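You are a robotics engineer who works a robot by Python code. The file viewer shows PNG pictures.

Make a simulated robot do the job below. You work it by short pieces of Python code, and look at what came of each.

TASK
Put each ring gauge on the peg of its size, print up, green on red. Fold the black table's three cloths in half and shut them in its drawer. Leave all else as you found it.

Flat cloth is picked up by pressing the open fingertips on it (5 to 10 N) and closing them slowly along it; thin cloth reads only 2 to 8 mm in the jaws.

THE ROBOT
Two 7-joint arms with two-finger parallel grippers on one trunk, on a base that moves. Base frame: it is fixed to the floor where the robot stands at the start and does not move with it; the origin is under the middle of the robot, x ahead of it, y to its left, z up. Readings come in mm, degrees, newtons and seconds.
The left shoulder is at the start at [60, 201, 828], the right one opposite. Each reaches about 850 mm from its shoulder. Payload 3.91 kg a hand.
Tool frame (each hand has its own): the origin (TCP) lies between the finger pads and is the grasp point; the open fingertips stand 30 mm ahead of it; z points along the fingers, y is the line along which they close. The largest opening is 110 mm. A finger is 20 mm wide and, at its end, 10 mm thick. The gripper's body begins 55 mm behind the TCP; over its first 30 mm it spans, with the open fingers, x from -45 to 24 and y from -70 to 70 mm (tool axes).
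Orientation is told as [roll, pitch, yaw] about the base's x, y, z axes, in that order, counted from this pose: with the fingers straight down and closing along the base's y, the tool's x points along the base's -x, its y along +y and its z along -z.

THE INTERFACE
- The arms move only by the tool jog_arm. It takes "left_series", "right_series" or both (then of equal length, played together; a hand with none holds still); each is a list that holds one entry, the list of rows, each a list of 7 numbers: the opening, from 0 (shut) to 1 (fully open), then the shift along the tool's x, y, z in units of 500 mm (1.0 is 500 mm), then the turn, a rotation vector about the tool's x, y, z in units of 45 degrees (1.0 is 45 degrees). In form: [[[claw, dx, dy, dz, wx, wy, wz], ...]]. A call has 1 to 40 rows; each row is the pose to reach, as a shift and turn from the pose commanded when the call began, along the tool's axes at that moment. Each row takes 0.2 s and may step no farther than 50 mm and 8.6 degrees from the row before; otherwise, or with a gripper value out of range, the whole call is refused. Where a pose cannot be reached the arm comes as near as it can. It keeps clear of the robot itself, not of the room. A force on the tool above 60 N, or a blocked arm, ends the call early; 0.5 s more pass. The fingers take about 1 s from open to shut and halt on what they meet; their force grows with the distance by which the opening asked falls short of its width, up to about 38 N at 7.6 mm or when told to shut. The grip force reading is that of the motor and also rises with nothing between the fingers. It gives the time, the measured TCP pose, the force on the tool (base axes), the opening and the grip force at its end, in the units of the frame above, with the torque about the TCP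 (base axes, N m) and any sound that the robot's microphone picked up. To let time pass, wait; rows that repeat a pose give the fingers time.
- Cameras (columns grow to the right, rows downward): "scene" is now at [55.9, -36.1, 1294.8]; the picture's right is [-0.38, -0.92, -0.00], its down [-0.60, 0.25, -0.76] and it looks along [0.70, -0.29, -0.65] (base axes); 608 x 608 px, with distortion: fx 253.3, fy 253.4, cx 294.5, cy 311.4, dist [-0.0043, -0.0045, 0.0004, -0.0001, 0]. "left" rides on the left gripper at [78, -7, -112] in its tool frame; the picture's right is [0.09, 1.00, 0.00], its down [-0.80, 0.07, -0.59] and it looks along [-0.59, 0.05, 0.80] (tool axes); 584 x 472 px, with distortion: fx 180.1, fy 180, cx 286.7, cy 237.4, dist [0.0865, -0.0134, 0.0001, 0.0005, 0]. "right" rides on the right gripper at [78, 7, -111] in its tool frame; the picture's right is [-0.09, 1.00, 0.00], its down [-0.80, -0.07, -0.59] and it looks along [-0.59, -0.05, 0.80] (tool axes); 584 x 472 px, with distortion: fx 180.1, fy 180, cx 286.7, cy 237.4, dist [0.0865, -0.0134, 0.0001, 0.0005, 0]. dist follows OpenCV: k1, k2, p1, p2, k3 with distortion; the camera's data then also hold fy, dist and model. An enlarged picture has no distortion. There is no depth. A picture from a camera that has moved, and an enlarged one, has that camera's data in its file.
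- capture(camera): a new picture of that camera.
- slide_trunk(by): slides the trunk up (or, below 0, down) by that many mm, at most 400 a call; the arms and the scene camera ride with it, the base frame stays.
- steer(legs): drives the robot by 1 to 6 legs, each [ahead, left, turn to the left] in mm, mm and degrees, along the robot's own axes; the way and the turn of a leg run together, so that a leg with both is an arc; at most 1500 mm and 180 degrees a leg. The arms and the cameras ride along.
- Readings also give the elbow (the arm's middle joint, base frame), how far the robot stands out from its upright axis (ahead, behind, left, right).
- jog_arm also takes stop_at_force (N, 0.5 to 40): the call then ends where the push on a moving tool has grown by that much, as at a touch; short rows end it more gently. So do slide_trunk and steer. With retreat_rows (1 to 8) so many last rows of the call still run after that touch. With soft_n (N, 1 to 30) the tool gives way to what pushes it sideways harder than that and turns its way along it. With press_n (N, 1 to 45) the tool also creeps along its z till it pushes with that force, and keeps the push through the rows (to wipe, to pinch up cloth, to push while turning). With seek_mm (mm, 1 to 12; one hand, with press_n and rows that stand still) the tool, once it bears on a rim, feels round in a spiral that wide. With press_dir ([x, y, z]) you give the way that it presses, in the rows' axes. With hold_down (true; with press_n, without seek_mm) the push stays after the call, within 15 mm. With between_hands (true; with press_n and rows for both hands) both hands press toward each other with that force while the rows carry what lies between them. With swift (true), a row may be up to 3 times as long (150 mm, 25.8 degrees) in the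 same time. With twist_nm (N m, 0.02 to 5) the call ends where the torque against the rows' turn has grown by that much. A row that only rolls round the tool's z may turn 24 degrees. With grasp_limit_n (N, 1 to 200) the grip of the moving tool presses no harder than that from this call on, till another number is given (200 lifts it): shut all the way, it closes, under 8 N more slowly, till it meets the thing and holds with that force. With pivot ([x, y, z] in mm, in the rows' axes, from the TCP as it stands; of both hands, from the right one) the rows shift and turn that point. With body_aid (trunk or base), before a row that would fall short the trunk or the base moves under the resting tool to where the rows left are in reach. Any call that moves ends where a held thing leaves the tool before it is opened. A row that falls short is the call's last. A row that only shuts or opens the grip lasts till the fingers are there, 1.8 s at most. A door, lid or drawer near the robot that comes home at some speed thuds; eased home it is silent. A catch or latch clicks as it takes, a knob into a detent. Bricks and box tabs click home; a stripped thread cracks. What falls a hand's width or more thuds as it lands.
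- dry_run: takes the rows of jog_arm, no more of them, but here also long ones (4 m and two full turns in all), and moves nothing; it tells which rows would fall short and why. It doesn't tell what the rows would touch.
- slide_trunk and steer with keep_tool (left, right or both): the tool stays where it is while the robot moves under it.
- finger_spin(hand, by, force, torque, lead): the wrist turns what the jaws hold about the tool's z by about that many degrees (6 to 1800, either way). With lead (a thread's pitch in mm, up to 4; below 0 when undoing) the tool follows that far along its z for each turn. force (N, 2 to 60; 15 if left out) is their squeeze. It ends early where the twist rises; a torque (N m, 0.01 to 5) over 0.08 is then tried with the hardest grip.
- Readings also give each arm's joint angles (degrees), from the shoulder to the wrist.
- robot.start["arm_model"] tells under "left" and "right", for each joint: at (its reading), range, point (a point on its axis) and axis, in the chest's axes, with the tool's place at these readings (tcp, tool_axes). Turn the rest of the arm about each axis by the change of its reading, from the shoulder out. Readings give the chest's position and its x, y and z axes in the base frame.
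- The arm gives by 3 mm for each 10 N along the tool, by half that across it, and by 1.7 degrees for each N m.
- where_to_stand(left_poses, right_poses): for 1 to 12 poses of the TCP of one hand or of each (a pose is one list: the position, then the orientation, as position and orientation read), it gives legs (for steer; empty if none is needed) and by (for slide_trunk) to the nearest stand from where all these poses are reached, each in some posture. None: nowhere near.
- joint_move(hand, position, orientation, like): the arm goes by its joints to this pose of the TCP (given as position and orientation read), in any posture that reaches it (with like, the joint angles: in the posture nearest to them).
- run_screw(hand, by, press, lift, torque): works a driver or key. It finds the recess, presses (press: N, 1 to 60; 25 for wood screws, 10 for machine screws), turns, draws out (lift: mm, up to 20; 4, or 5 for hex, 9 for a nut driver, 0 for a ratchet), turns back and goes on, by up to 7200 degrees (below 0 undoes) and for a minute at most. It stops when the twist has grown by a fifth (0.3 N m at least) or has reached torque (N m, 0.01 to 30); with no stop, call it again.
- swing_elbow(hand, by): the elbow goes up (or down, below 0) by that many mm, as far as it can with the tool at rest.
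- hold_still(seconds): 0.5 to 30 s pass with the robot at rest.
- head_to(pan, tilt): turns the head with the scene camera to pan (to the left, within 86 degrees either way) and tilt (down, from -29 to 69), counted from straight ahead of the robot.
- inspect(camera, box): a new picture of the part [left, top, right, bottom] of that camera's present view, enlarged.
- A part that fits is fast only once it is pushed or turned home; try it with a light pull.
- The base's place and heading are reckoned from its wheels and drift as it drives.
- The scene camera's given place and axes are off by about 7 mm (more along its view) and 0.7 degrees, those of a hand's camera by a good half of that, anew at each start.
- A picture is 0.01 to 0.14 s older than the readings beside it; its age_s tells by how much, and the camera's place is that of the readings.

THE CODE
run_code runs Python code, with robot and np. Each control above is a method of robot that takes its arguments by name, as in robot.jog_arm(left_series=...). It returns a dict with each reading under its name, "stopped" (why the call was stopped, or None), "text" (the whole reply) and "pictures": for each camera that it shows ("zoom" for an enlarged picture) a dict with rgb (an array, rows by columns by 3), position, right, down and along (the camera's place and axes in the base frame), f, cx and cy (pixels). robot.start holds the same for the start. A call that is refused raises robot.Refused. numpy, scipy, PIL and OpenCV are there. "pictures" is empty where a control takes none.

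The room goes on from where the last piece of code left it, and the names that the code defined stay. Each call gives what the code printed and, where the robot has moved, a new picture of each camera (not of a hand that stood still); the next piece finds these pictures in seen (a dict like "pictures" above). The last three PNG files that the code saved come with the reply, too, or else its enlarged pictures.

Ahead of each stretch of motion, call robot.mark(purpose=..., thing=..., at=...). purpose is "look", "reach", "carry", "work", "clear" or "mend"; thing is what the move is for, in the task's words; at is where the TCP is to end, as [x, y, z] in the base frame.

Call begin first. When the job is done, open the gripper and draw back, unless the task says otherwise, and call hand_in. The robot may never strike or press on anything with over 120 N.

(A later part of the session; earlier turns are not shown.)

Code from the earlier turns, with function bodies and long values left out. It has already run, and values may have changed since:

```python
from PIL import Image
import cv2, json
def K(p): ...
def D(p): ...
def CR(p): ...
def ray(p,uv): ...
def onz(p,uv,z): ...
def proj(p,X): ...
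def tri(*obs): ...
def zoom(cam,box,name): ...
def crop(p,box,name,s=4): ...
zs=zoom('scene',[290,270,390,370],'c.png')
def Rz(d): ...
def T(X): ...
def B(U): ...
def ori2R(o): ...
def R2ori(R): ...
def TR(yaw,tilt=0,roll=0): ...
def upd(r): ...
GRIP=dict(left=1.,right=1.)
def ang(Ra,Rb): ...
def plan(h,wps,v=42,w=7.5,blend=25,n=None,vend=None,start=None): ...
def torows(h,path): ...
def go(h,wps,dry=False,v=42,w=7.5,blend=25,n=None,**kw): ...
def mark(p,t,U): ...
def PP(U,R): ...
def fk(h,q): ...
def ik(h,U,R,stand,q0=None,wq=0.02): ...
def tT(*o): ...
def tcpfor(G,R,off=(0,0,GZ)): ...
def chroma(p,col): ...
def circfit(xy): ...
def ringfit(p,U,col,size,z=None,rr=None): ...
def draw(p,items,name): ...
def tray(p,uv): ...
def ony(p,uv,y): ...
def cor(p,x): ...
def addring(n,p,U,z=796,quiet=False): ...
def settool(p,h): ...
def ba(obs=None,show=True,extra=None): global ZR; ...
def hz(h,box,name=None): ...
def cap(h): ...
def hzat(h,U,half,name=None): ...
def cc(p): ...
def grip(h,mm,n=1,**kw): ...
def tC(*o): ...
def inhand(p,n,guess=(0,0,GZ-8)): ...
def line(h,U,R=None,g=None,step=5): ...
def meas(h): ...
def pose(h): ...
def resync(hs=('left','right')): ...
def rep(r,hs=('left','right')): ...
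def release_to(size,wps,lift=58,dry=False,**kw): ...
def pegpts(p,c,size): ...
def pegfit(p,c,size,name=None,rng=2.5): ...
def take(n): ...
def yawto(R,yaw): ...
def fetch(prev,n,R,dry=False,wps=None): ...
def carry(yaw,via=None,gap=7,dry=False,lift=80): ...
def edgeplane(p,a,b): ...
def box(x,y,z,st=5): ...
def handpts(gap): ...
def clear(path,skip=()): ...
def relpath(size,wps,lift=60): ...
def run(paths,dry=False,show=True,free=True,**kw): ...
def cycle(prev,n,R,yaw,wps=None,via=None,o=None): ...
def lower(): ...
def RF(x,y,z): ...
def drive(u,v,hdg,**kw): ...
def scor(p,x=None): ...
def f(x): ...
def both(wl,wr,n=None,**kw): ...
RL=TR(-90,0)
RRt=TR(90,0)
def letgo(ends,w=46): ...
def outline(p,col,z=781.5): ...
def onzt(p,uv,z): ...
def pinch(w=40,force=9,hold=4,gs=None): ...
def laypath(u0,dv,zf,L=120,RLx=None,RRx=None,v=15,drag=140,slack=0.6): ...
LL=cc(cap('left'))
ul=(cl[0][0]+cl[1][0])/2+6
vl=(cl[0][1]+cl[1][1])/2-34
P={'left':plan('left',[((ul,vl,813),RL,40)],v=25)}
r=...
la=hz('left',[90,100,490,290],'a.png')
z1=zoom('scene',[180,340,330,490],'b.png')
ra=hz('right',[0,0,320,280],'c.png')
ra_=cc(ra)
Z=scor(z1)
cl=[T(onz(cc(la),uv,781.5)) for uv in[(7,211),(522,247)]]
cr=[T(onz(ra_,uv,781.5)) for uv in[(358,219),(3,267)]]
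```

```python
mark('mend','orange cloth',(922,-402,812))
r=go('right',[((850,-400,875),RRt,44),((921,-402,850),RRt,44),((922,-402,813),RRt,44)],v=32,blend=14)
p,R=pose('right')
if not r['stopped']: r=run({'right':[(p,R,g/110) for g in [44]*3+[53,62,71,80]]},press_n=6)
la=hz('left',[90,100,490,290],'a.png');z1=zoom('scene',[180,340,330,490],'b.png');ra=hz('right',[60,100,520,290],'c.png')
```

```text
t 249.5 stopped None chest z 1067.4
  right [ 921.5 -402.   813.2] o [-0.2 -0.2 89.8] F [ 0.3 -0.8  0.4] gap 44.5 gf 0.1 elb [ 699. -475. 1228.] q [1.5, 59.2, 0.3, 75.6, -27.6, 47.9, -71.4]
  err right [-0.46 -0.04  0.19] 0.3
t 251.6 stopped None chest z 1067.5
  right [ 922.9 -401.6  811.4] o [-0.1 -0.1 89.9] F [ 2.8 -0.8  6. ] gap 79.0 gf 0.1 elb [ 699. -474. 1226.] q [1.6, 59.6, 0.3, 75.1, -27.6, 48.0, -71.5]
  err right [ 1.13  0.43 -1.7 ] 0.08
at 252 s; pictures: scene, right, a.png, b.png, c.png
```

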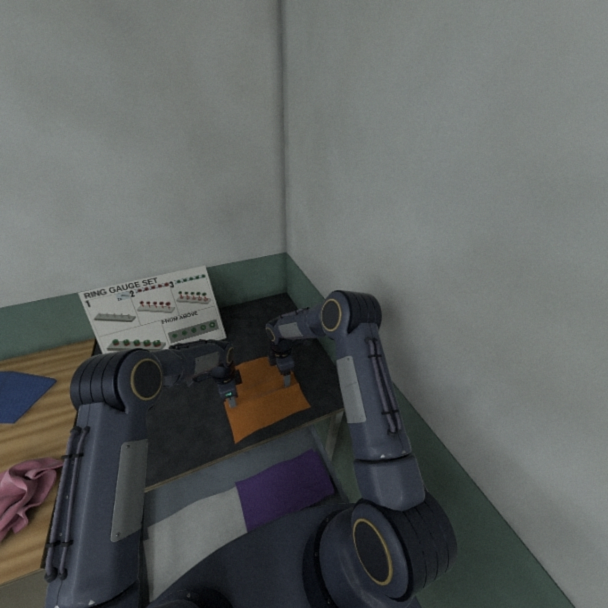

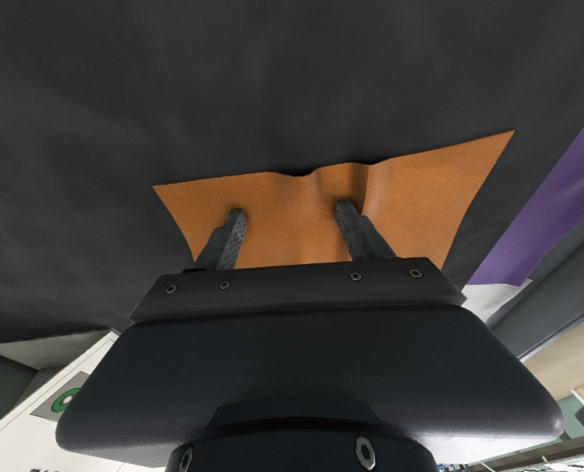

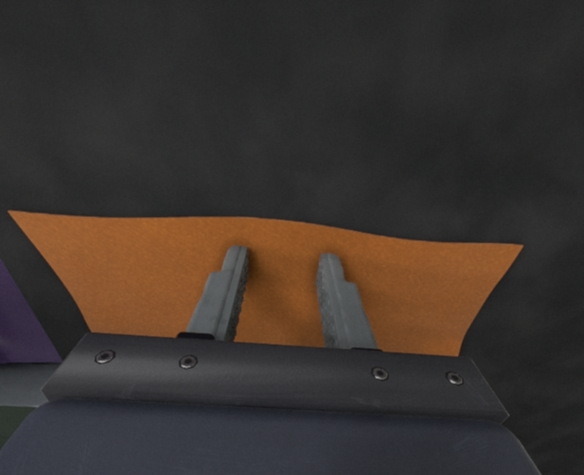

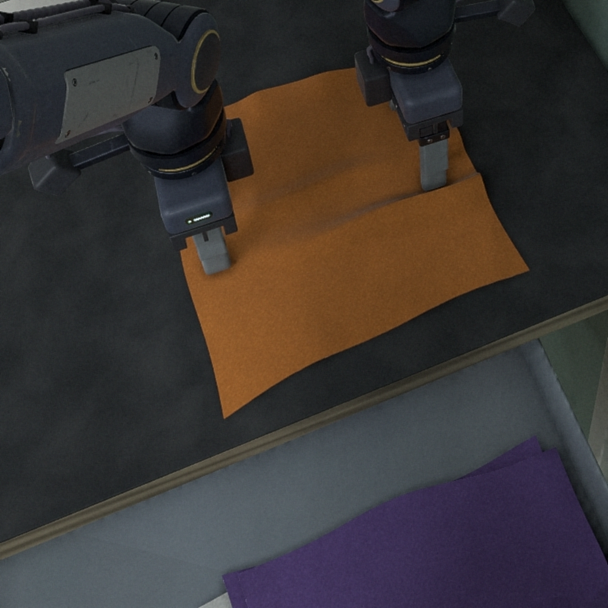

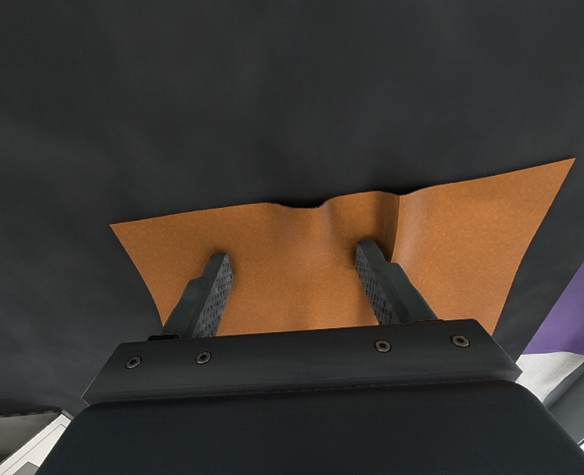

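```python
ra_=cc(ra)
cr=[T(onz(ra_,uv,781.5)) for uv in[(576,157),(109,224)]];print('right',cr,np.linalg.norm(cr[0]-cr[1]))
print([T(onz(ra_,uv,782))[:2] for uv in[(430,186),(365,191),(335,197),(262,203)]])
cl=[T(onz(cc(la),uv,781.5)) for uv in[(7,210),(524,245)]];print('left',cl)
```

```text
right [array([ 777.2, -446.9,  781.5]), array([1026.6 , -435.64,  781.5 ])] 249.65462142382768
[array([ 846.66, -439.8 ]), array([ 880.68, -440.45]), array([ 896.6 , -438.81]), array([ 936.47, -439.35])]
left [array([ 756.07, -193.43,  781.5 ]), array([1026.12, -188.72,  781.5 ])]
at 252 s; pictures: none, as the robot has not moved
```

```python
p,R=pose('right');U=T(p)
mark('mend','orange cloth',(793,-405,812))
r=go('right',[(U+[0,0,28],RRt,79),((816,-405,838),RRt,24),((815,-405,813),RRt,24)],v=28,blend=10)
p,R=pose('right');U=T(p)
r=run({'right':[(p,R,24/110)]*3+[(B(U+np.array([-23,1,0])*t),R,24/110) for t in(.2,.4,.6,.8,1)]},press_n=5)
ra=hz('right',[0,100,460,290],'c.png');z1=zoom('scene',[180,340,330,490],'b.png');la=hz('left',[90,100,490,290],'a.png')
```

```text
t 253.8 stopped None chest z 1067.5
  right [ 813.7 -405.1  811.5] o [ 0.1  0.1 90.2] F [ 0.8 -0.3  4.3] gap 23.6 gf 0.1 elb [ 662. -480. 1280.] q [-1.3, 48.5, -4.2, 102.4, -32.5, 32.8, -63.1]
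  err right [-1.3  -0.11 -1.48] 0.24
t 255.8 stopped None chest z 1067.4
  right [ 792.3 -403.9  811.5] o [-0.2  0.  90.2] F [ 4.2 -0.8  4.2] gap 23.0 gf 0.2 elb [ 655. -477. 1289.] q [-2.6, 46.8, -5.8, 107.4, -33.7, 29.4, -60.9]
  err right [ 0.93  0.16 -0.74] 0.28
at 256 s; pictures: scene, right, c.png, b.png, a.png
```

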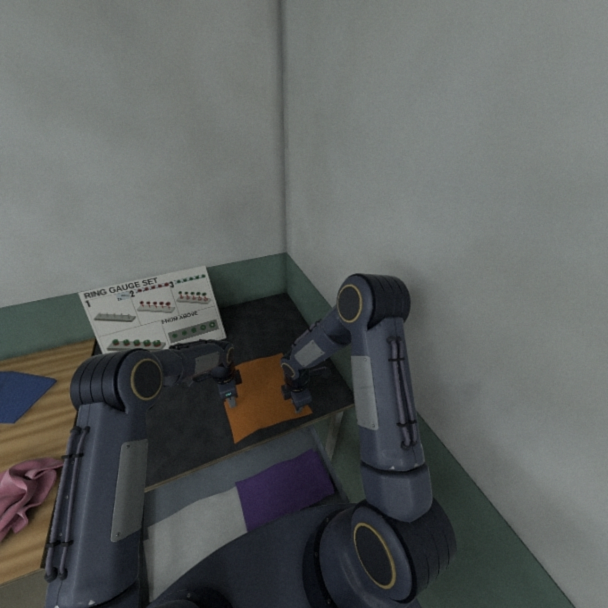

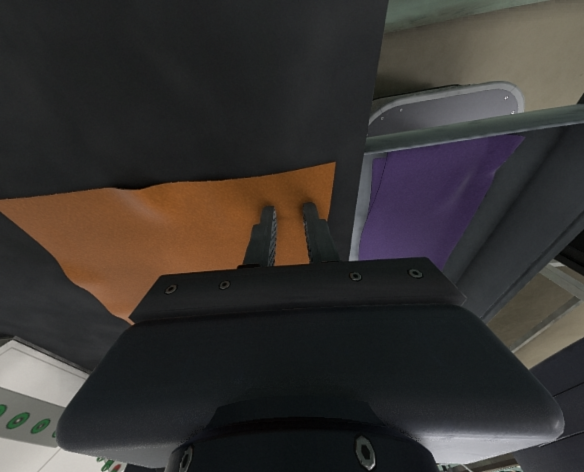

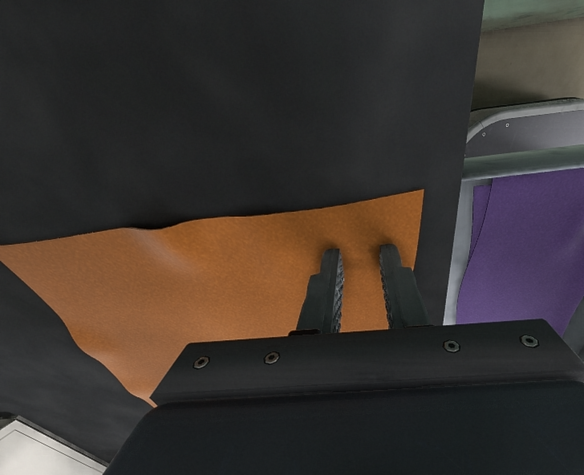

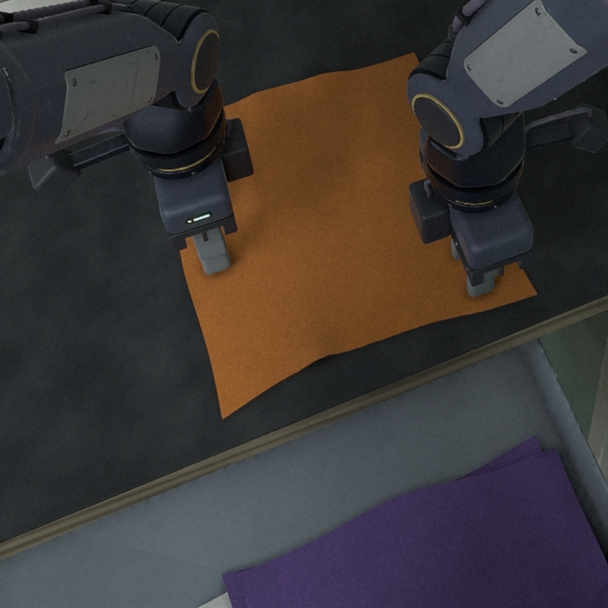

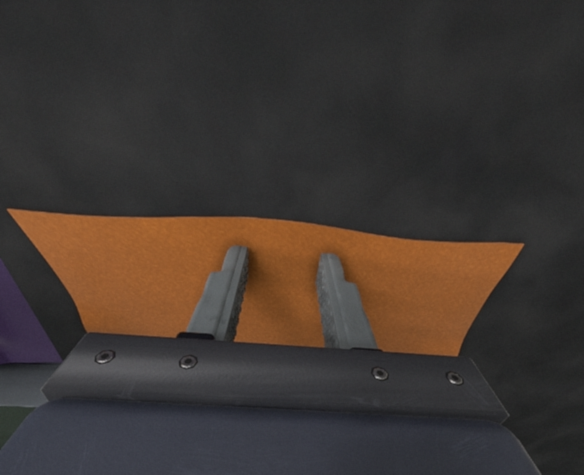

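```python
nr=T(onz(cc(ra),(423,189),781.5));fr=T(onz(scor(z1),(415,53),781.5));print(nr,fr,np.linalg.norm(nr-fr))
ur=(nr[0]+fr[0])/2+5;vr=(nr[1]+fr[1])/2+36
p,R=pose('right');U=T(p)
mark('reach','orange cloth',(ur,vr,811))
r=go('right',[(U+[0,0,24],RRt,26),((ur,vr,838),RRt,40),((ur,vr,815),RRt,40)],v=28,blend=10)
ra=hz('right',[90,100,490,290],'c.png');resync(['right'])
a=ra['rgb'].astype(int);m=(a[...,0]-a[...,2]>35)&(a[...,0]-a[...,1]>22);ys,xs=np.nonzero(m)
cr=[T(onz(cc(ra),(xs[k],ys[k]),781.5)) for k in(np.argmax(xs-ys*.5),np.argmin(xs+ys*.5))];print(cr,T(ra['tcp']))
off=T(ra['tcp'])[0]-(cr[0][0]+cr[1][0])/2;print(off)
if 2<off<9:
    mark('work','orange cloth',(ur,vr,811))
    r=pinch()
    la=hz('left',[90,100,490,290],'b.png');ra=hz('right',[90,100,490,290],'c.png');z1=zoom('scene',[180,340,330,490],'a.png')
```

```text
[ 756.03 -444.2   781.5 ] [1023.63 -433.23  781.5 ] 267.8250124253012
t 257.5 stopped None chest z 1067.4
  right [ 893.2 -403.   812.7] o [ 0.5  0.1 89.7] F [ 0.4 -1.1  0.3] gap 39.4 gf 0.0 elb [ 689. -478. 1243.] q [1.2, 56.1, -0.2, 82.8, -29.0, 44.7, -69.0]
  err right [-1.61 -0.26 -2.25] 0.53
[array([ 758.31, -437.52,  781.5 ]), array([1021.43, -433.81,  781.5 ])] [ 893.22 -402.98  812.75]
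3.3526301878584945
t 261.1 stopped stopped in row 8 (right hand): the held thing left the tool; the commanded pose is now the measured one chest z 1067.1
  left [ 897.1 -210.7  811.8] o [  0.2  -0.1 -89.9] F [ 0.3 -0.5  1.3] gap 14.2 gf 0.1 elb [ 695.  -80. 1222.] q [-23.1, 69.3, -5.2, 70.3, -18.4, 49.1, -56.6]
  right [ 893.9 -402.9  811.7] o [ 0.1  0.2 89.7] F [ 0.5 -0.9  0.4] gap 14.6 gf 0.0 elb [ 689. -478. 1242.] q [1.2, 56.1, -0.4, 83.0, -29.2, 44.2, -68.8]
  > stopped in row 8 (right hand): the held thing left the tool; the commanded pose is now the measured one
  err left [ 0.27  2.37 -0.07] 0.35
  err right [ 0.73  0.08 -1.07] 0.36
['left_mean force: [-1.15, -2.3, 8.81]', 'left_moment: [0.07, -0.01, -0.01]', 'right_mean force: [-1.07, -0.54, 8.43]', 'right_moment: [0.14, -0.03, 0.0]']
at 261 s; pictures: scene, right, left, b.png, c.png, a.png
```

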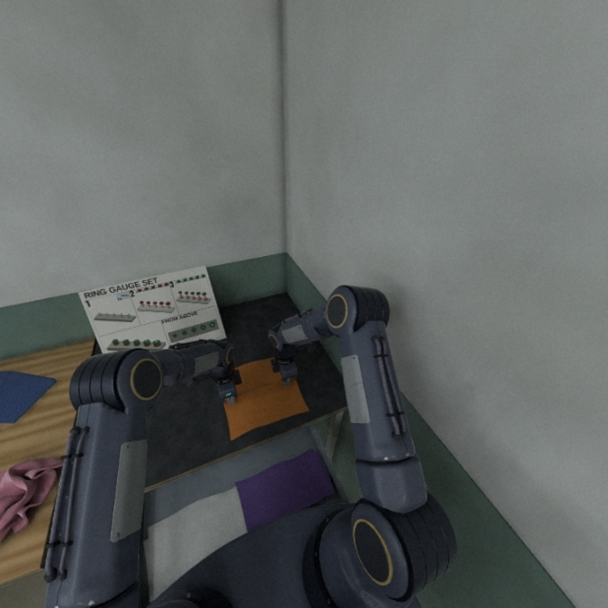

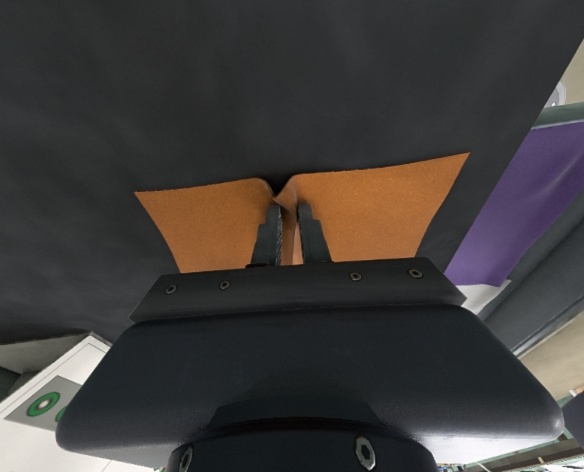

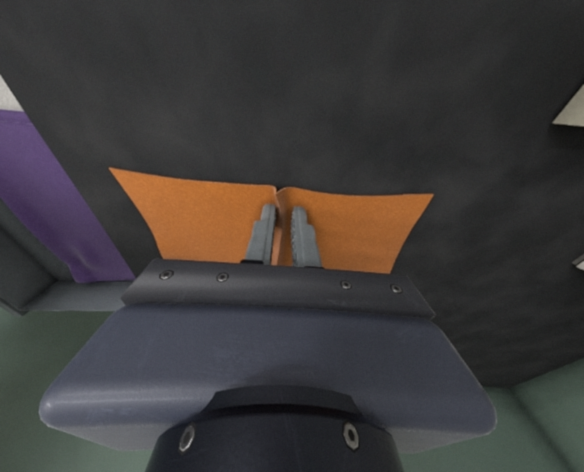

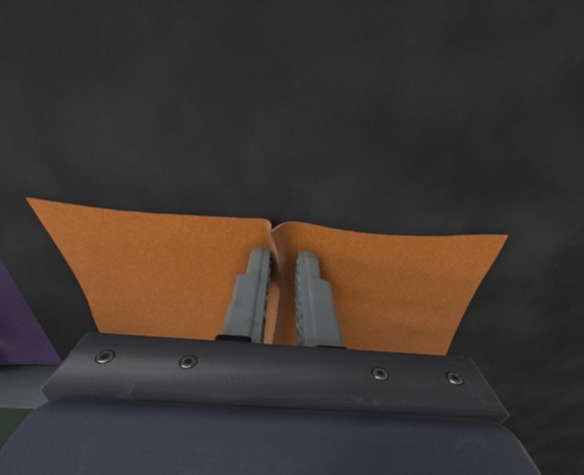

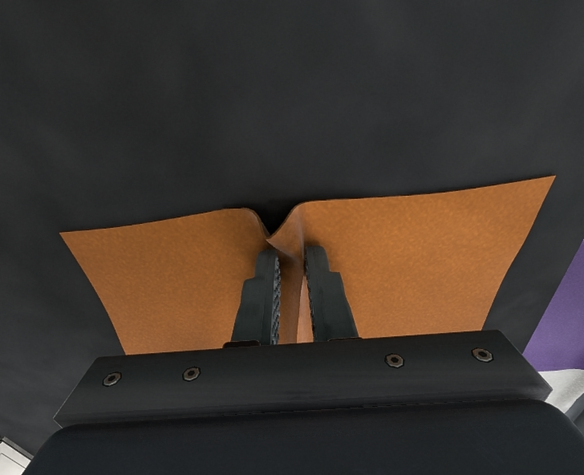

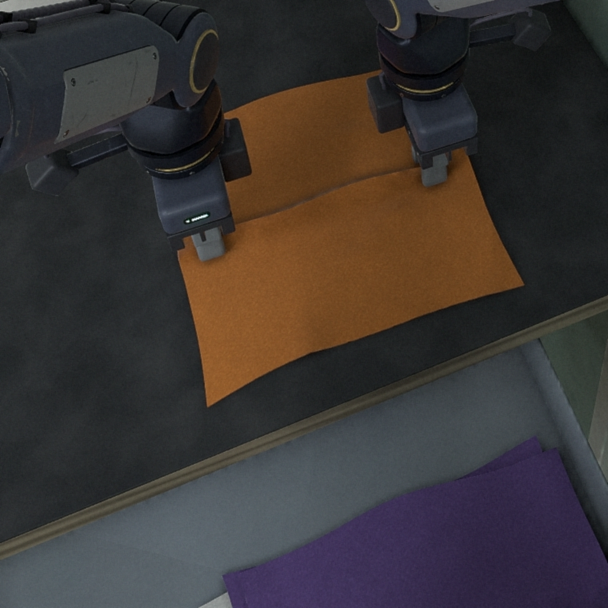

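```python
r=pinch(gs=[14.3/1]*3+[8,0])
la=hz('left',[90,100,490,290],'b.png');ra=hz('right',[90,100,490,290],'c.png')
def corners(p):
    a=p['rgb'].astype(int);m=(a[...,0]-a[...,2]>30)&(a[...,0]-a[...,1]>18);m=cv2.morphologyEx(m.astype(np.uint8),cv2.MORPH_OPEN,np.ones((2,2)));ys,xs=np.nonzero(m)
    c=[T(onz(cc(p),(xs[k],ys[k]),781.5)) for k in(np.argmax(xs-ys*.5),np.argmin(xs+ys*.5))];c.sort(key=lambda x:x[0]);u=T(p['tcp'])[0]
    return c,u-c[0][0],c[1][0]-u
print(corners(la),corners(ra))
```

```text
t 268.2 stopped None chest z 1067.4
  left [ 897.1 -211.   811.5] o [  0.   -0.2 -89.9] F [-1.5  0.   9.1] gap 2.3 gf 28.5 elb [ 696.  -80. 1220.] q [-22.8, 69.7, -5.0, 69.7, -18.3, 49.5, -56.8]
  right [ 893.7 -402.6  811.3] o [ 0.1  0.4 89.7] F [-1.1 -1.1  9.2] gap 2.2 gf 38.2 elb [ 690. -477. 1241.] q [1.1, 56.5, -0.4, 82.7, -29.2, 44.2, -68.7]
  err left [-0.01 -0.32 -0.27] 0.2
  err right [-0.23  0.32 -0.42] 0.17
['left_mean force: [-0.67, 0.48, 9.01]', 'left_moment: [0.16, 0.03, 0.02]', 'right_mean force: [-1.53, -0.39, 8.97]', 'right_moment: [0.08, 0.06, 0.01]']
([array([ 774.09, -184.75,  781.5 ]), array([1011.71, -185.25,  781.5 ])], np.float64(123.09716342058061), np.float64(114.525243870042)) ([array([ 772.81, -437.28,  781.5 ]), array([ 999.72, -434.9 ,  781.5 ])], np.float64(120.9143152883504), np.float64(105.99835906757414))
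at 270 s; pictures: scene, right, left, b.png, c.png
```

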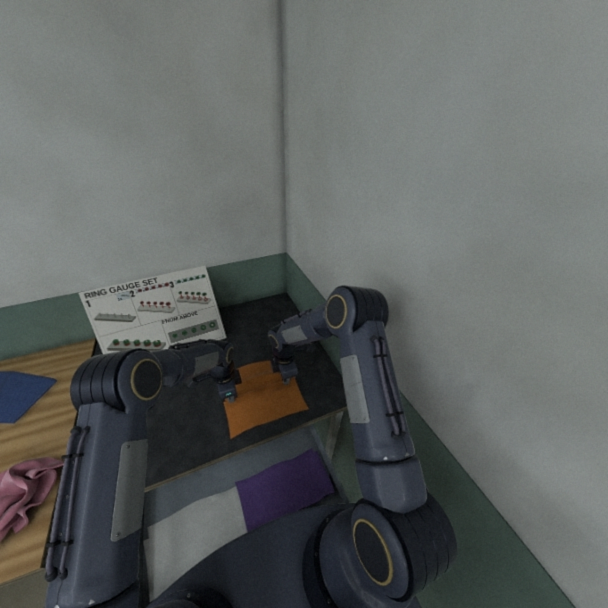

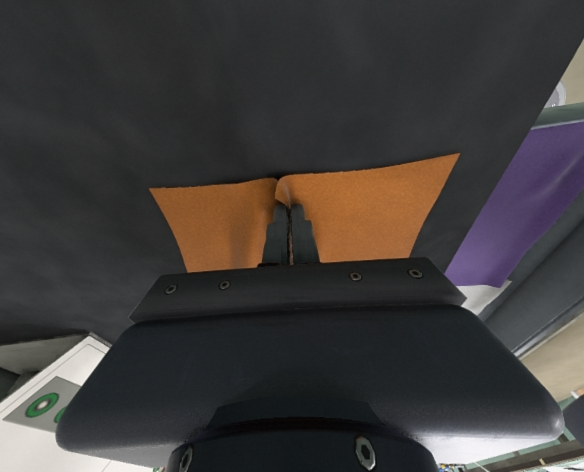

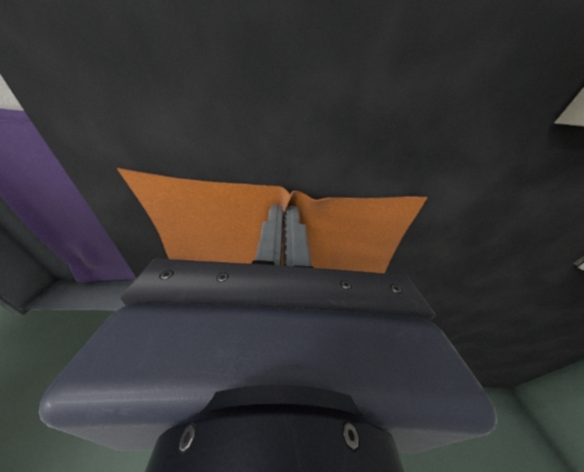

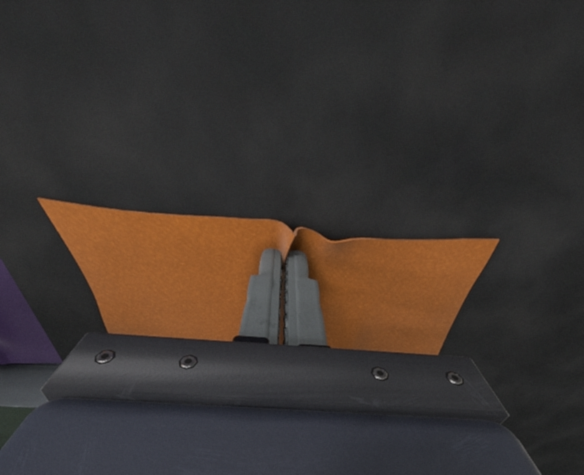

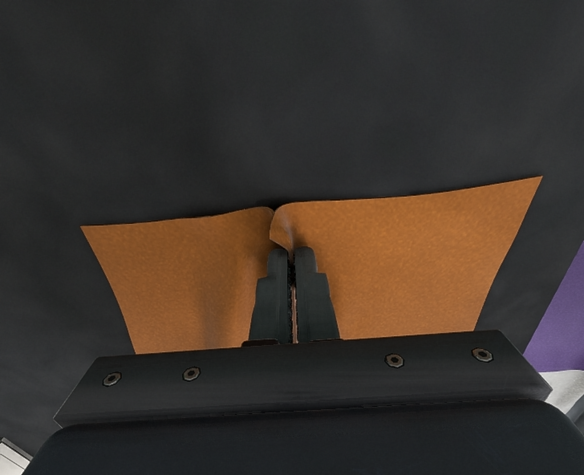

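```python
a=T(pose('left')[0]);b=T(pose('right')[0]);um=(a[0]+b[0])/2
mark('work','orange cloth',(b[0],b[1],955))
r=run(both([([um,a[1]-0.5,958],RL,None)],[([um,b[1]+1.5,958],RRt,None)],v=18));resync()
if not r['stopped']:
    mark('carry','orange cloth',(580,-392,733))
    r=drive(165,-200,0.6)
z1=zoom('scene',[160,320,360,520],'a.png');la=hz('left',[130,60,450,290],'b.png');ra=hz('right',[130,20,470,290],'c.png')
```

```text
t 273.0 stopped None chest z 1067.3
  left [ 894.7 -211.6  954.7] o [  0.3   0.1 -89.9] F [ 0.4 -0.4  0.2] gap 2.2 gf 28.4 elb [ 651.  -58. 1292.] q [-27.0, 55.3, -3.2, 69.1, -17.3, 65.2, -57.0]
  right [ 895.7 -402.   954.2] o [-0.1 -0.2 89.7] F [ 0.3 -0.6 -0.1] gap 2.2 gf 37.7 elb [ 633. -488. 1308.] q [-2.1, 41.4, 3.5, 81.0, -25.2, 61.5, -71.5]
  err left [-0.71 -0.12 -3.28] 0.3
  err right [ 0.29 -0.87 -3.82] 0.37
t 275.7 stopped None chest z 1067.4
  left [ 710.5 -202.7  954.1] o [  0.3   0.1 -90.2] F [ 0.4 -0.4  0.2] gap 2.2 gf 28.3 elb [ 468.  -48. 1291.] q [-27.0, 55.4, -3.3, 69.1, -17.3, 65.1, -57.0]
  right [ 709.8 -393.3  953.9] o [-0.1 -0.2 89.5] F [ 0.1 -0.5  0. ] gap 2.2 gf 37.9 elb [ 446. -478. 1309.] q [-2.1, 41.4, 3.4, 81.1, -25.2, 61.4, -71.5]
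base [ 158.92 -198.73    0.  ] 0.09999999999999787 [600.0, 290.0, 300.0, 350.0]
at 278 s; pictures: scene, right, left, a.png, b.png, c.png
```

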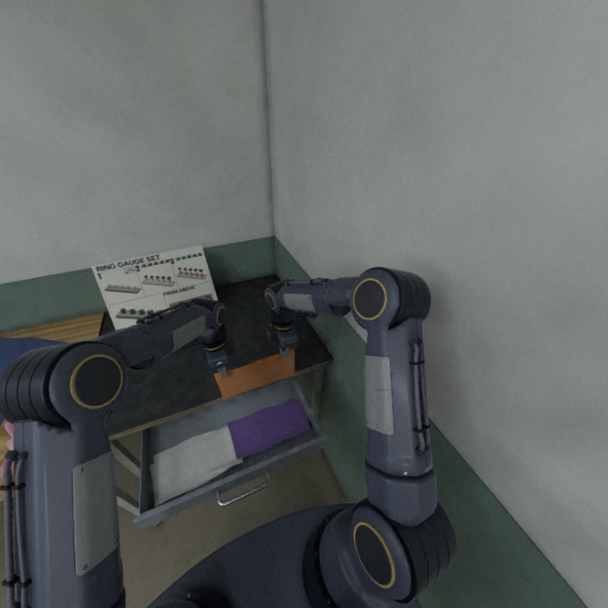

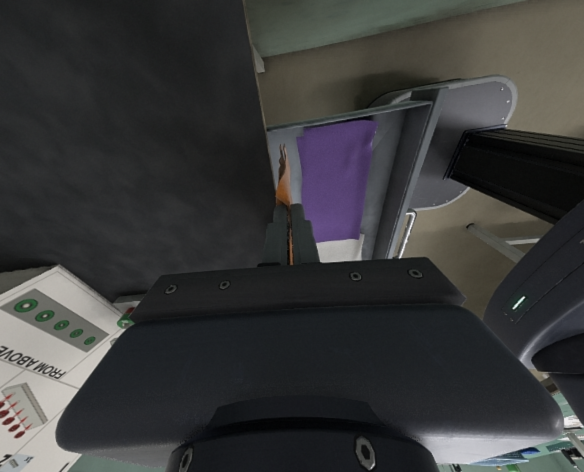

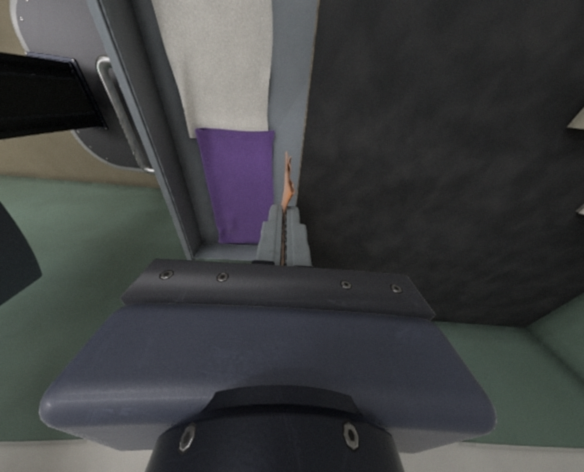

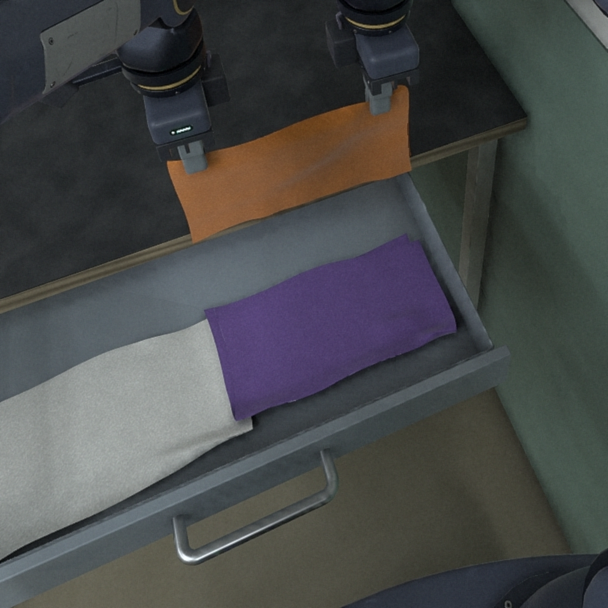

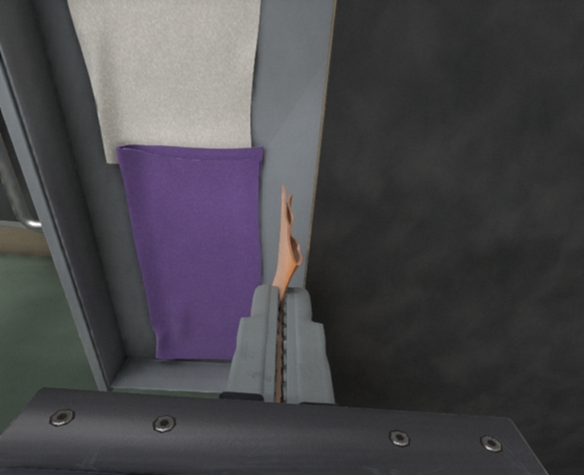

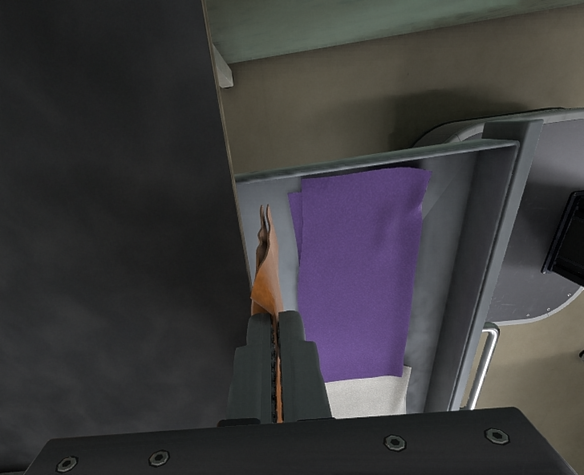

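```python
Z=scor(z1);ra_=cc(ra);la_=cc(la)
e=[T(onz(la_,uv,780.5)) for uv in[(336,0),(309,240)]]+[T(onz(ra_,uv,780.5)) for uv in[(203,0),(245,240)]];print('edge',e)
c1_=tT((Z,(193,243)),(la_,(284,184)));c2_=tT((Z,(411,171)),(ra_,(269,204)));print(c1_,c2_)
pu=[T(onz(ra_,uv,695)) for uv in[(302,179),(431,170)]]+[T(onz(la_,uv,697)) for uv in[(263,147),(118,148)]];print('purple',pu)
dv=float(np.clip(pu[0][1]+4-c2_[0][1],-5,15));print(dv)
u0=min(q[0] for q in e)-24
P=laypath(u0,dv,697,L=118,drag=134,slack=0.3);r=run(P,dry=True)
if 'every row' in r['text']: r=run(P)
z1=zoom('scene',[190,350,350,510],'a.png');la=hz('left',[130,60,450,290],'b.png');ra=hz('right',[100,60,450,290],'c.png')
```

```text
edge [array([732.14, -77.19, 780.5 ]), array([ 733.89, -219.8 ,  780.5 ]), array([ 737.84, -534.62,  780.5 ]), array([ 733.35, -399.47,  780.5 ])]
(array([ 709.78, -176.75,  793.46]), array([0.42, 0.42])) (array([ 709.91, -427.56,  794.86]), array([1.09, 1.09]))
purple [array([ 678.49, -428.18,  695.  ]), array([ 555.11, -423.25,  695.  ]), array([ 689.05, -165.6 ,  697.  ]), array([ 555.75, -177.76,  697.  ])]
3.3775722091955345
every row is in reach
t 282.8 stopped None chest z 1067.3
  left [ 573.3 -199.7  733.6] o [  0.3   0.1 -90.2] F [ 0.6 -0.6  0.5] gap 2.3 gf 28.6 elb [ 492. -115. 1230.] q [-31.7, 70.8, -10.5, 98.7, -22.5, 21.5, -41.5]
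  right [ 574.9 -389.8  732.9] o [-0.  -0.3 90. ] F [ 0.5 -0.7  0.3] gap 2.2 gf 37.8 elb [ 510. -435. 1241.] q [-4.9, 58.7, -12.9, 109.9, -37.9, 14.1, -54.5]
  err left [-0.81 -0.08  0.59] 0.41
  err right [ 0.72 -0.2  -0.08] 0.27
at 283 s; pictures: scene, right, left, a.png, b.png, c.png
```

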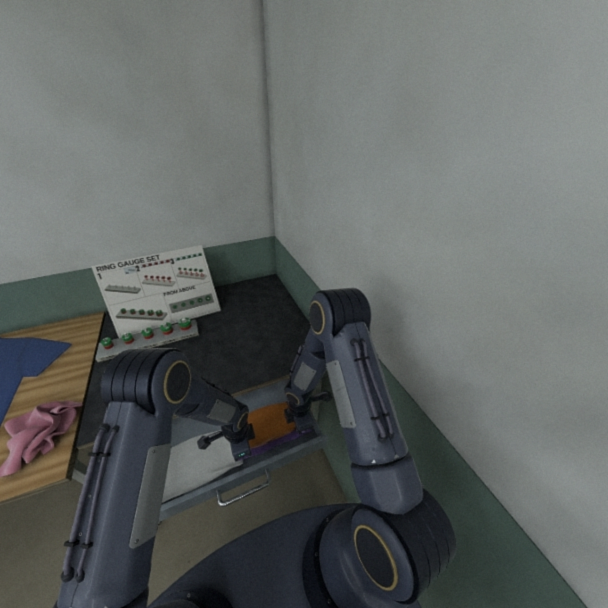

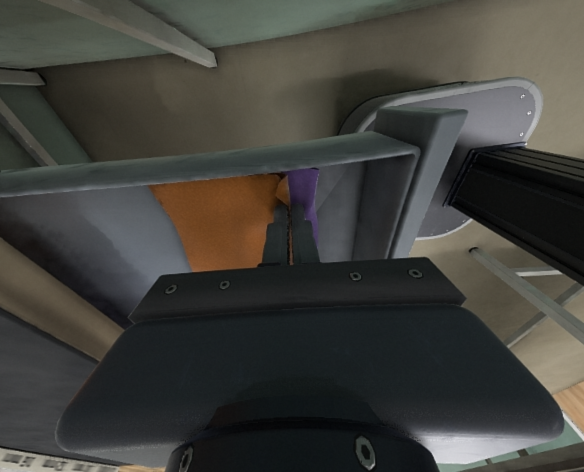

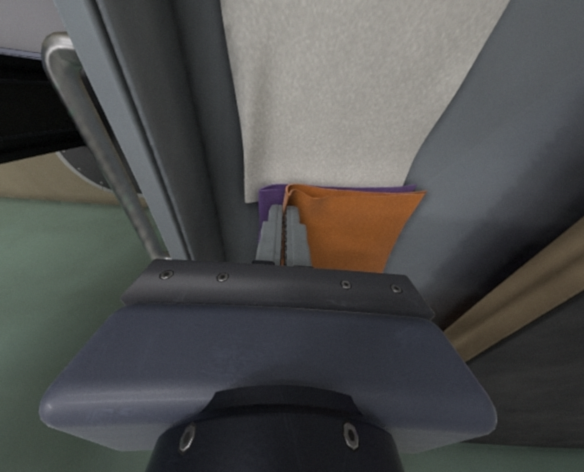

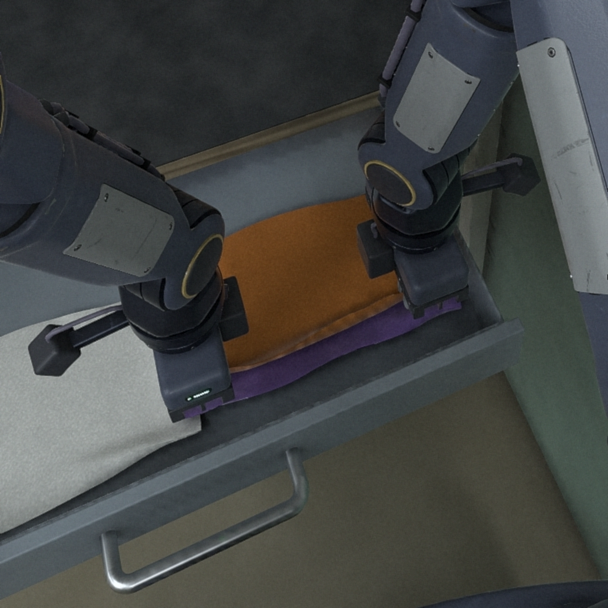

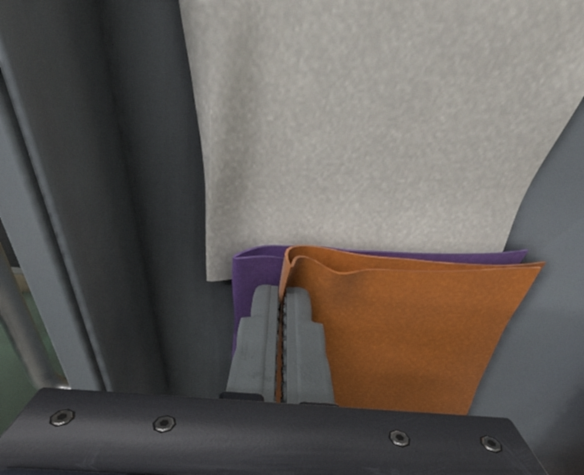

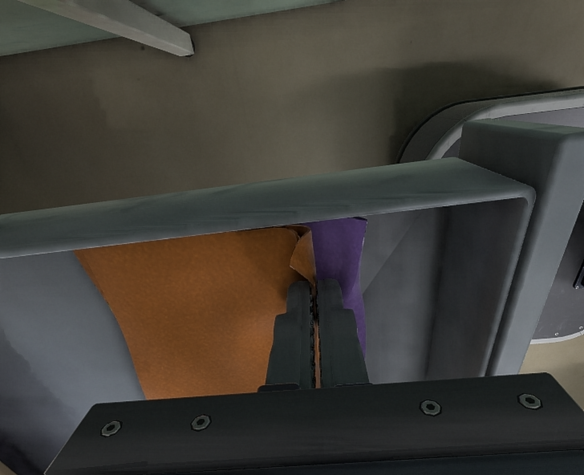

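```python
mark('clear','orange cloth',(570,-370,880))
P={}
for h,end in(('left',[((610,-120,880),RL,26)]),('right',[((580,-370,880),RRt,26)])):
    p,R=pose(h);GRIP[h]=21/110;U=T(p);P[h]=[(U+[-8,0,4],R,21),(U+[-25,0,10],R,21),(U+[-22,0,60],R,22)]+end
Q=both(P['left'],P['right'],v=20,blend=5)
Q={h:[(*pose(h),21/110)]+Q[h] for h in Q}
r=run(Q,dry=True)
if 'every row' in r['text']: r=run(Q)
z1=zoom('scene',[135,375,335,535],'a.png');la=hz('left',[170,0,420,270],'b.png');ra=hz('right',[150,100,370,280],'c.png')
```

```text
every row is in reach
t 287.0 stopped None chest z 1067.5
  left [ 610.  -120.5  879.6] o [  0.1   0.1 -89.9] F [ 0.7 -0.6  0.3] gap 24.3 gf 0.0 elb [ 440.   -6. 1324.] q [-23.8, 45.5, -7.9, 102.7, -21.2, 40.3, -55.1]
  right [ 579.8 -369.3  880.3] o [ 0.2  0.2 90. ] F [ 0.4 -0.6 -0.1] gap 24.1 gf 0.2 elb [ 418. -465. 1335.] q [-8.6, 35.8, -3.8, 113.1, -30.4, 37.2, -58.8]
  err left [ 0.02 -0.48 -0.4 ] 0.16
  err right [-0.19  0.73  0.31] 0.26
at 287 s; pictures: scene, right, left, a.png, b.png, c.png
```

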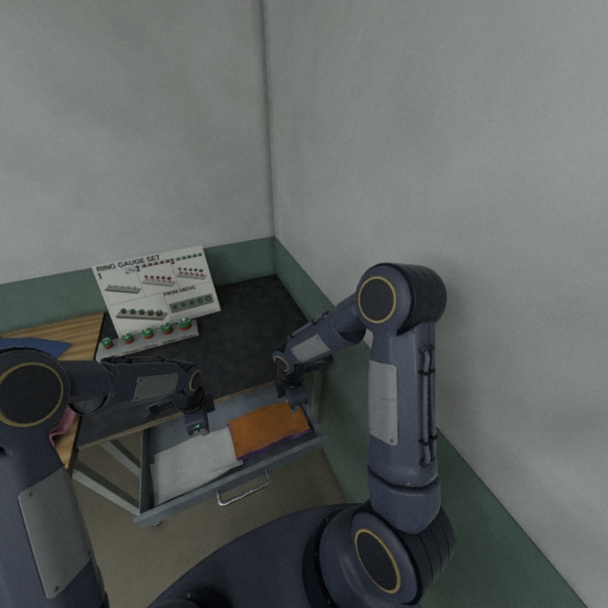

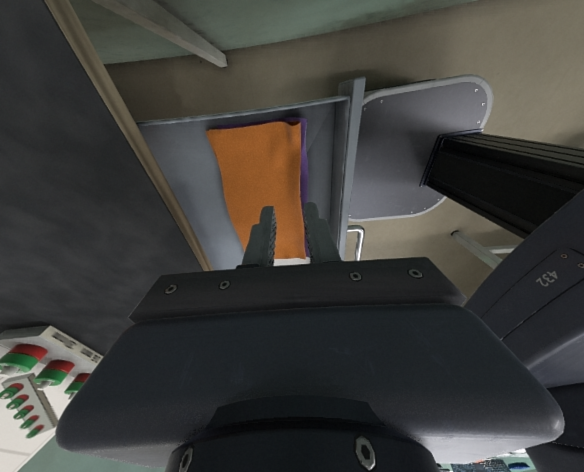

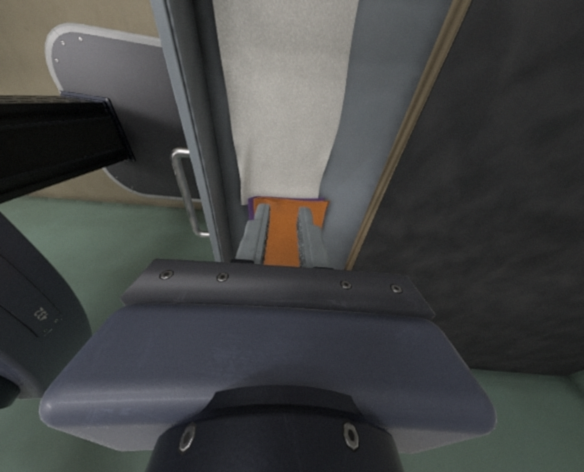

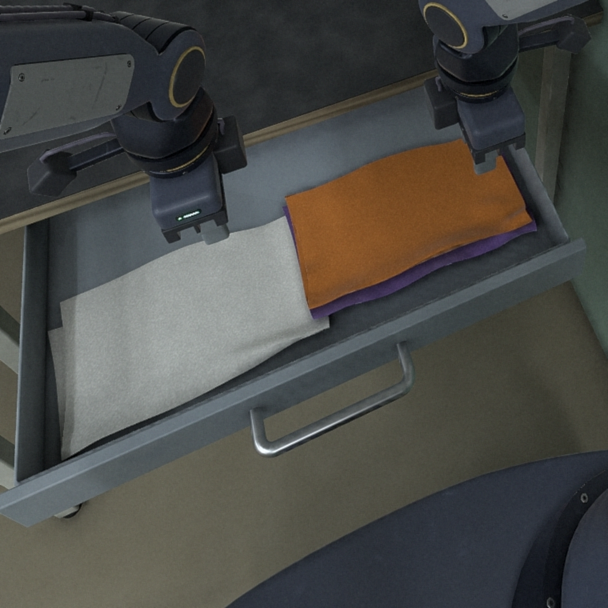

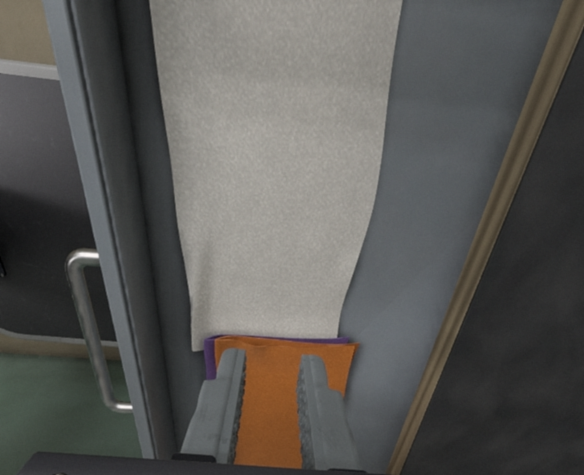

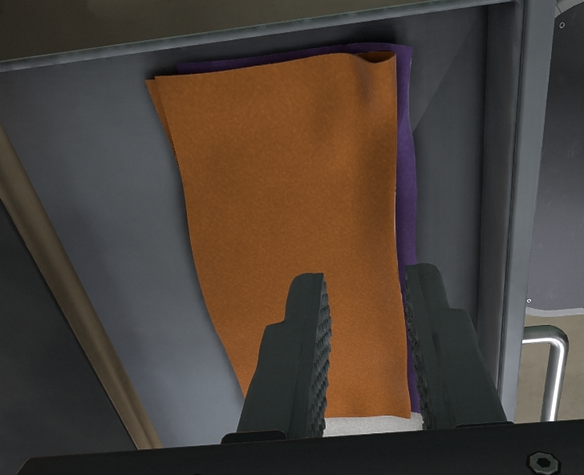

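```python
Z0=scor(zs);Z=scor(z1)
h0=[T(onz(Z0,uv,722)) for uv in[(260,305),(420,305)]];e0=[T(onz(Z0,uv,780.5)) for uv in[(260,191),(420,190)]];print('start: bar',h0,'edge',e0)
h1_=[T(onz(Z,uv,722)) for uv in[(290,442),(385,397)]];e1=[T(onz(Z,uv,780.5)) for uv in[(290,123),(400,84)]];print('now: bar',h1_,'edge',e1)
la_=cc(la);print(tT((Z,(268,451)),(la_,(76,261))),[T(onz(la_,uv,722)) for uv in[(82,300),(102,385)]],[T(onz(la_,uv,780.5)) for uv in[(584,20),(405,470)]])
print('orange crest',tT((Z,(529,220)),(cc(ra),(395,55))),tT((Z,(310,309)),(la_,(215,338))))
print('white left',T(onz(Z,(48,332),692)),T(onz(Z,(60,303),693)),'orange right',T(onz(cc(ra),(146,80),696)),T(onz(cc(ra),(155,77),697)))
Image.open('a.png').save('b.png');z5=zoom('scene',[85,320,215,380],'a.png')
```

```text
start: bar [array([ 705.9 , -135.43,  722.  ]), array([ 706.75, -225.58,  722.  ])] edge [array([ 735.25, -132.91,  780.5 ]), array([ 736.96, -221.65,  780.5 ])]
now: bar [array([ 452.23, -139.9 ,  722.  ]), array([ 454.43, -227.22,  722.  ])] edge [array([ 727.12, -199.3 ,  780.5 ]), array([ 731.04, -327.64,  780.5 ])]
(array([ 456.35, -118.08,  708.36]), array([0.91, 0.91])) [array([ 460.48, -142.59,  722.  ]), array([ 459.54, -221.14,  722.  ])] [array([727.41,  17.32, 780.5 ]), array([ 735.14, -246.68,  780.5 ])]
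orange crest (array([ 559.88, -421.07,  708.37]), array([2.22, 2.22])) (array([ 561.3 , -175.82,  701.15]), array([1.15, 1.15]))
white left [640.92  74.09 692.  ] [665.39  63.39 693.  ] orange right [ 688.61 -422.55  696.  ] [ 683.09 -423.54  697.  ]
at 287 s; pictures: b.png, a.png
```

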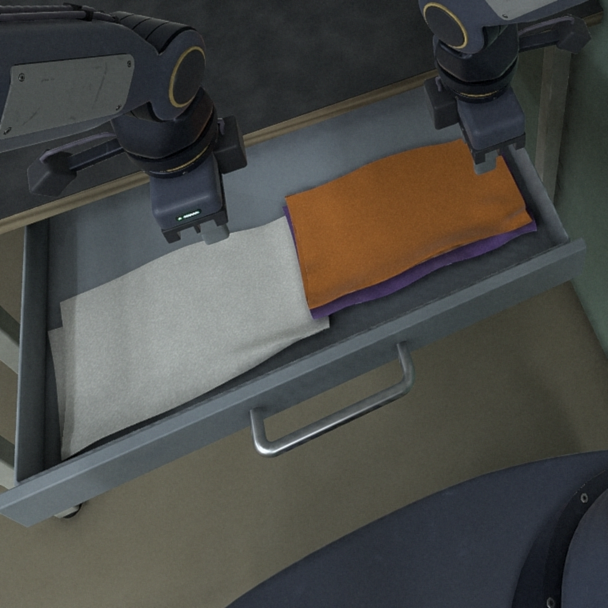

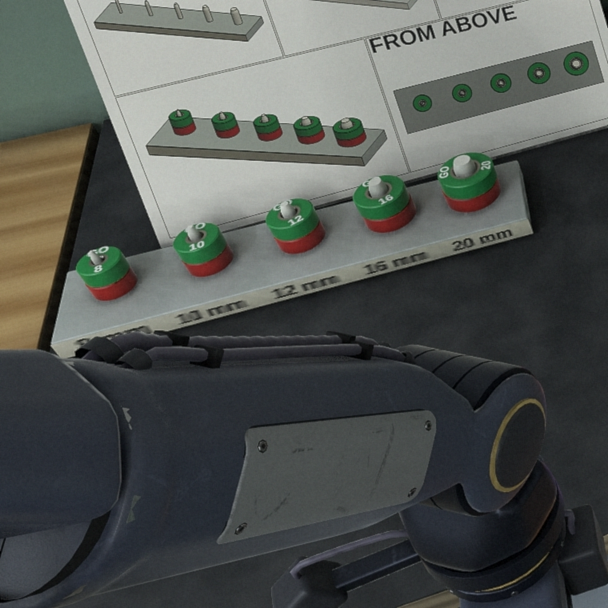

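```python
mark('reach','drawer handle',(434,-182,737))
pl=plan('left',[((450,-165,835),RL,0),((428,-182,785),RL,0),((430,-182,737),RL,0)],v=32,blend=14)
pr=plan('right',[((570,-385,905),RRt,40)],n=len(pl))
Q={'left':pl,'right':pr};r=run(Q,dry=True)
if 'every row' in r['text']: r=run(Q)
la=hz('left',[220,60,420,280],'a.png')
```

```text
every row is in reach
t 289.7 stopped None chest z 1067.5
  left [ 429.4 -183.   737.7] o [  0.1   0.1 -89.8] F [ 0.5 -0.1  0.4] gap 0.0 gf 27.2 elb [ 427. -186. 1255.] q [-49.6, 70.9, -15.8, 124.2, -21.7, -0.4, -26.0]
  right [ 569.4 -385.2  904.8] o [-0.1  0.2 90. ] F [ 0.2 -0.3  0.3] gap 40.1 gf 0.1 elb [ 392. -479. 1350.] q [-7.4, 30.2, -3.2, 115.2, -29.6, 40.0, -61.3]
  err left [-0.62 -1.02  0.71] 0.22
  err right [-0.59 -0.23 -0.16] 0.17
at 290 s; pictures: scene, right, left, a.png
```

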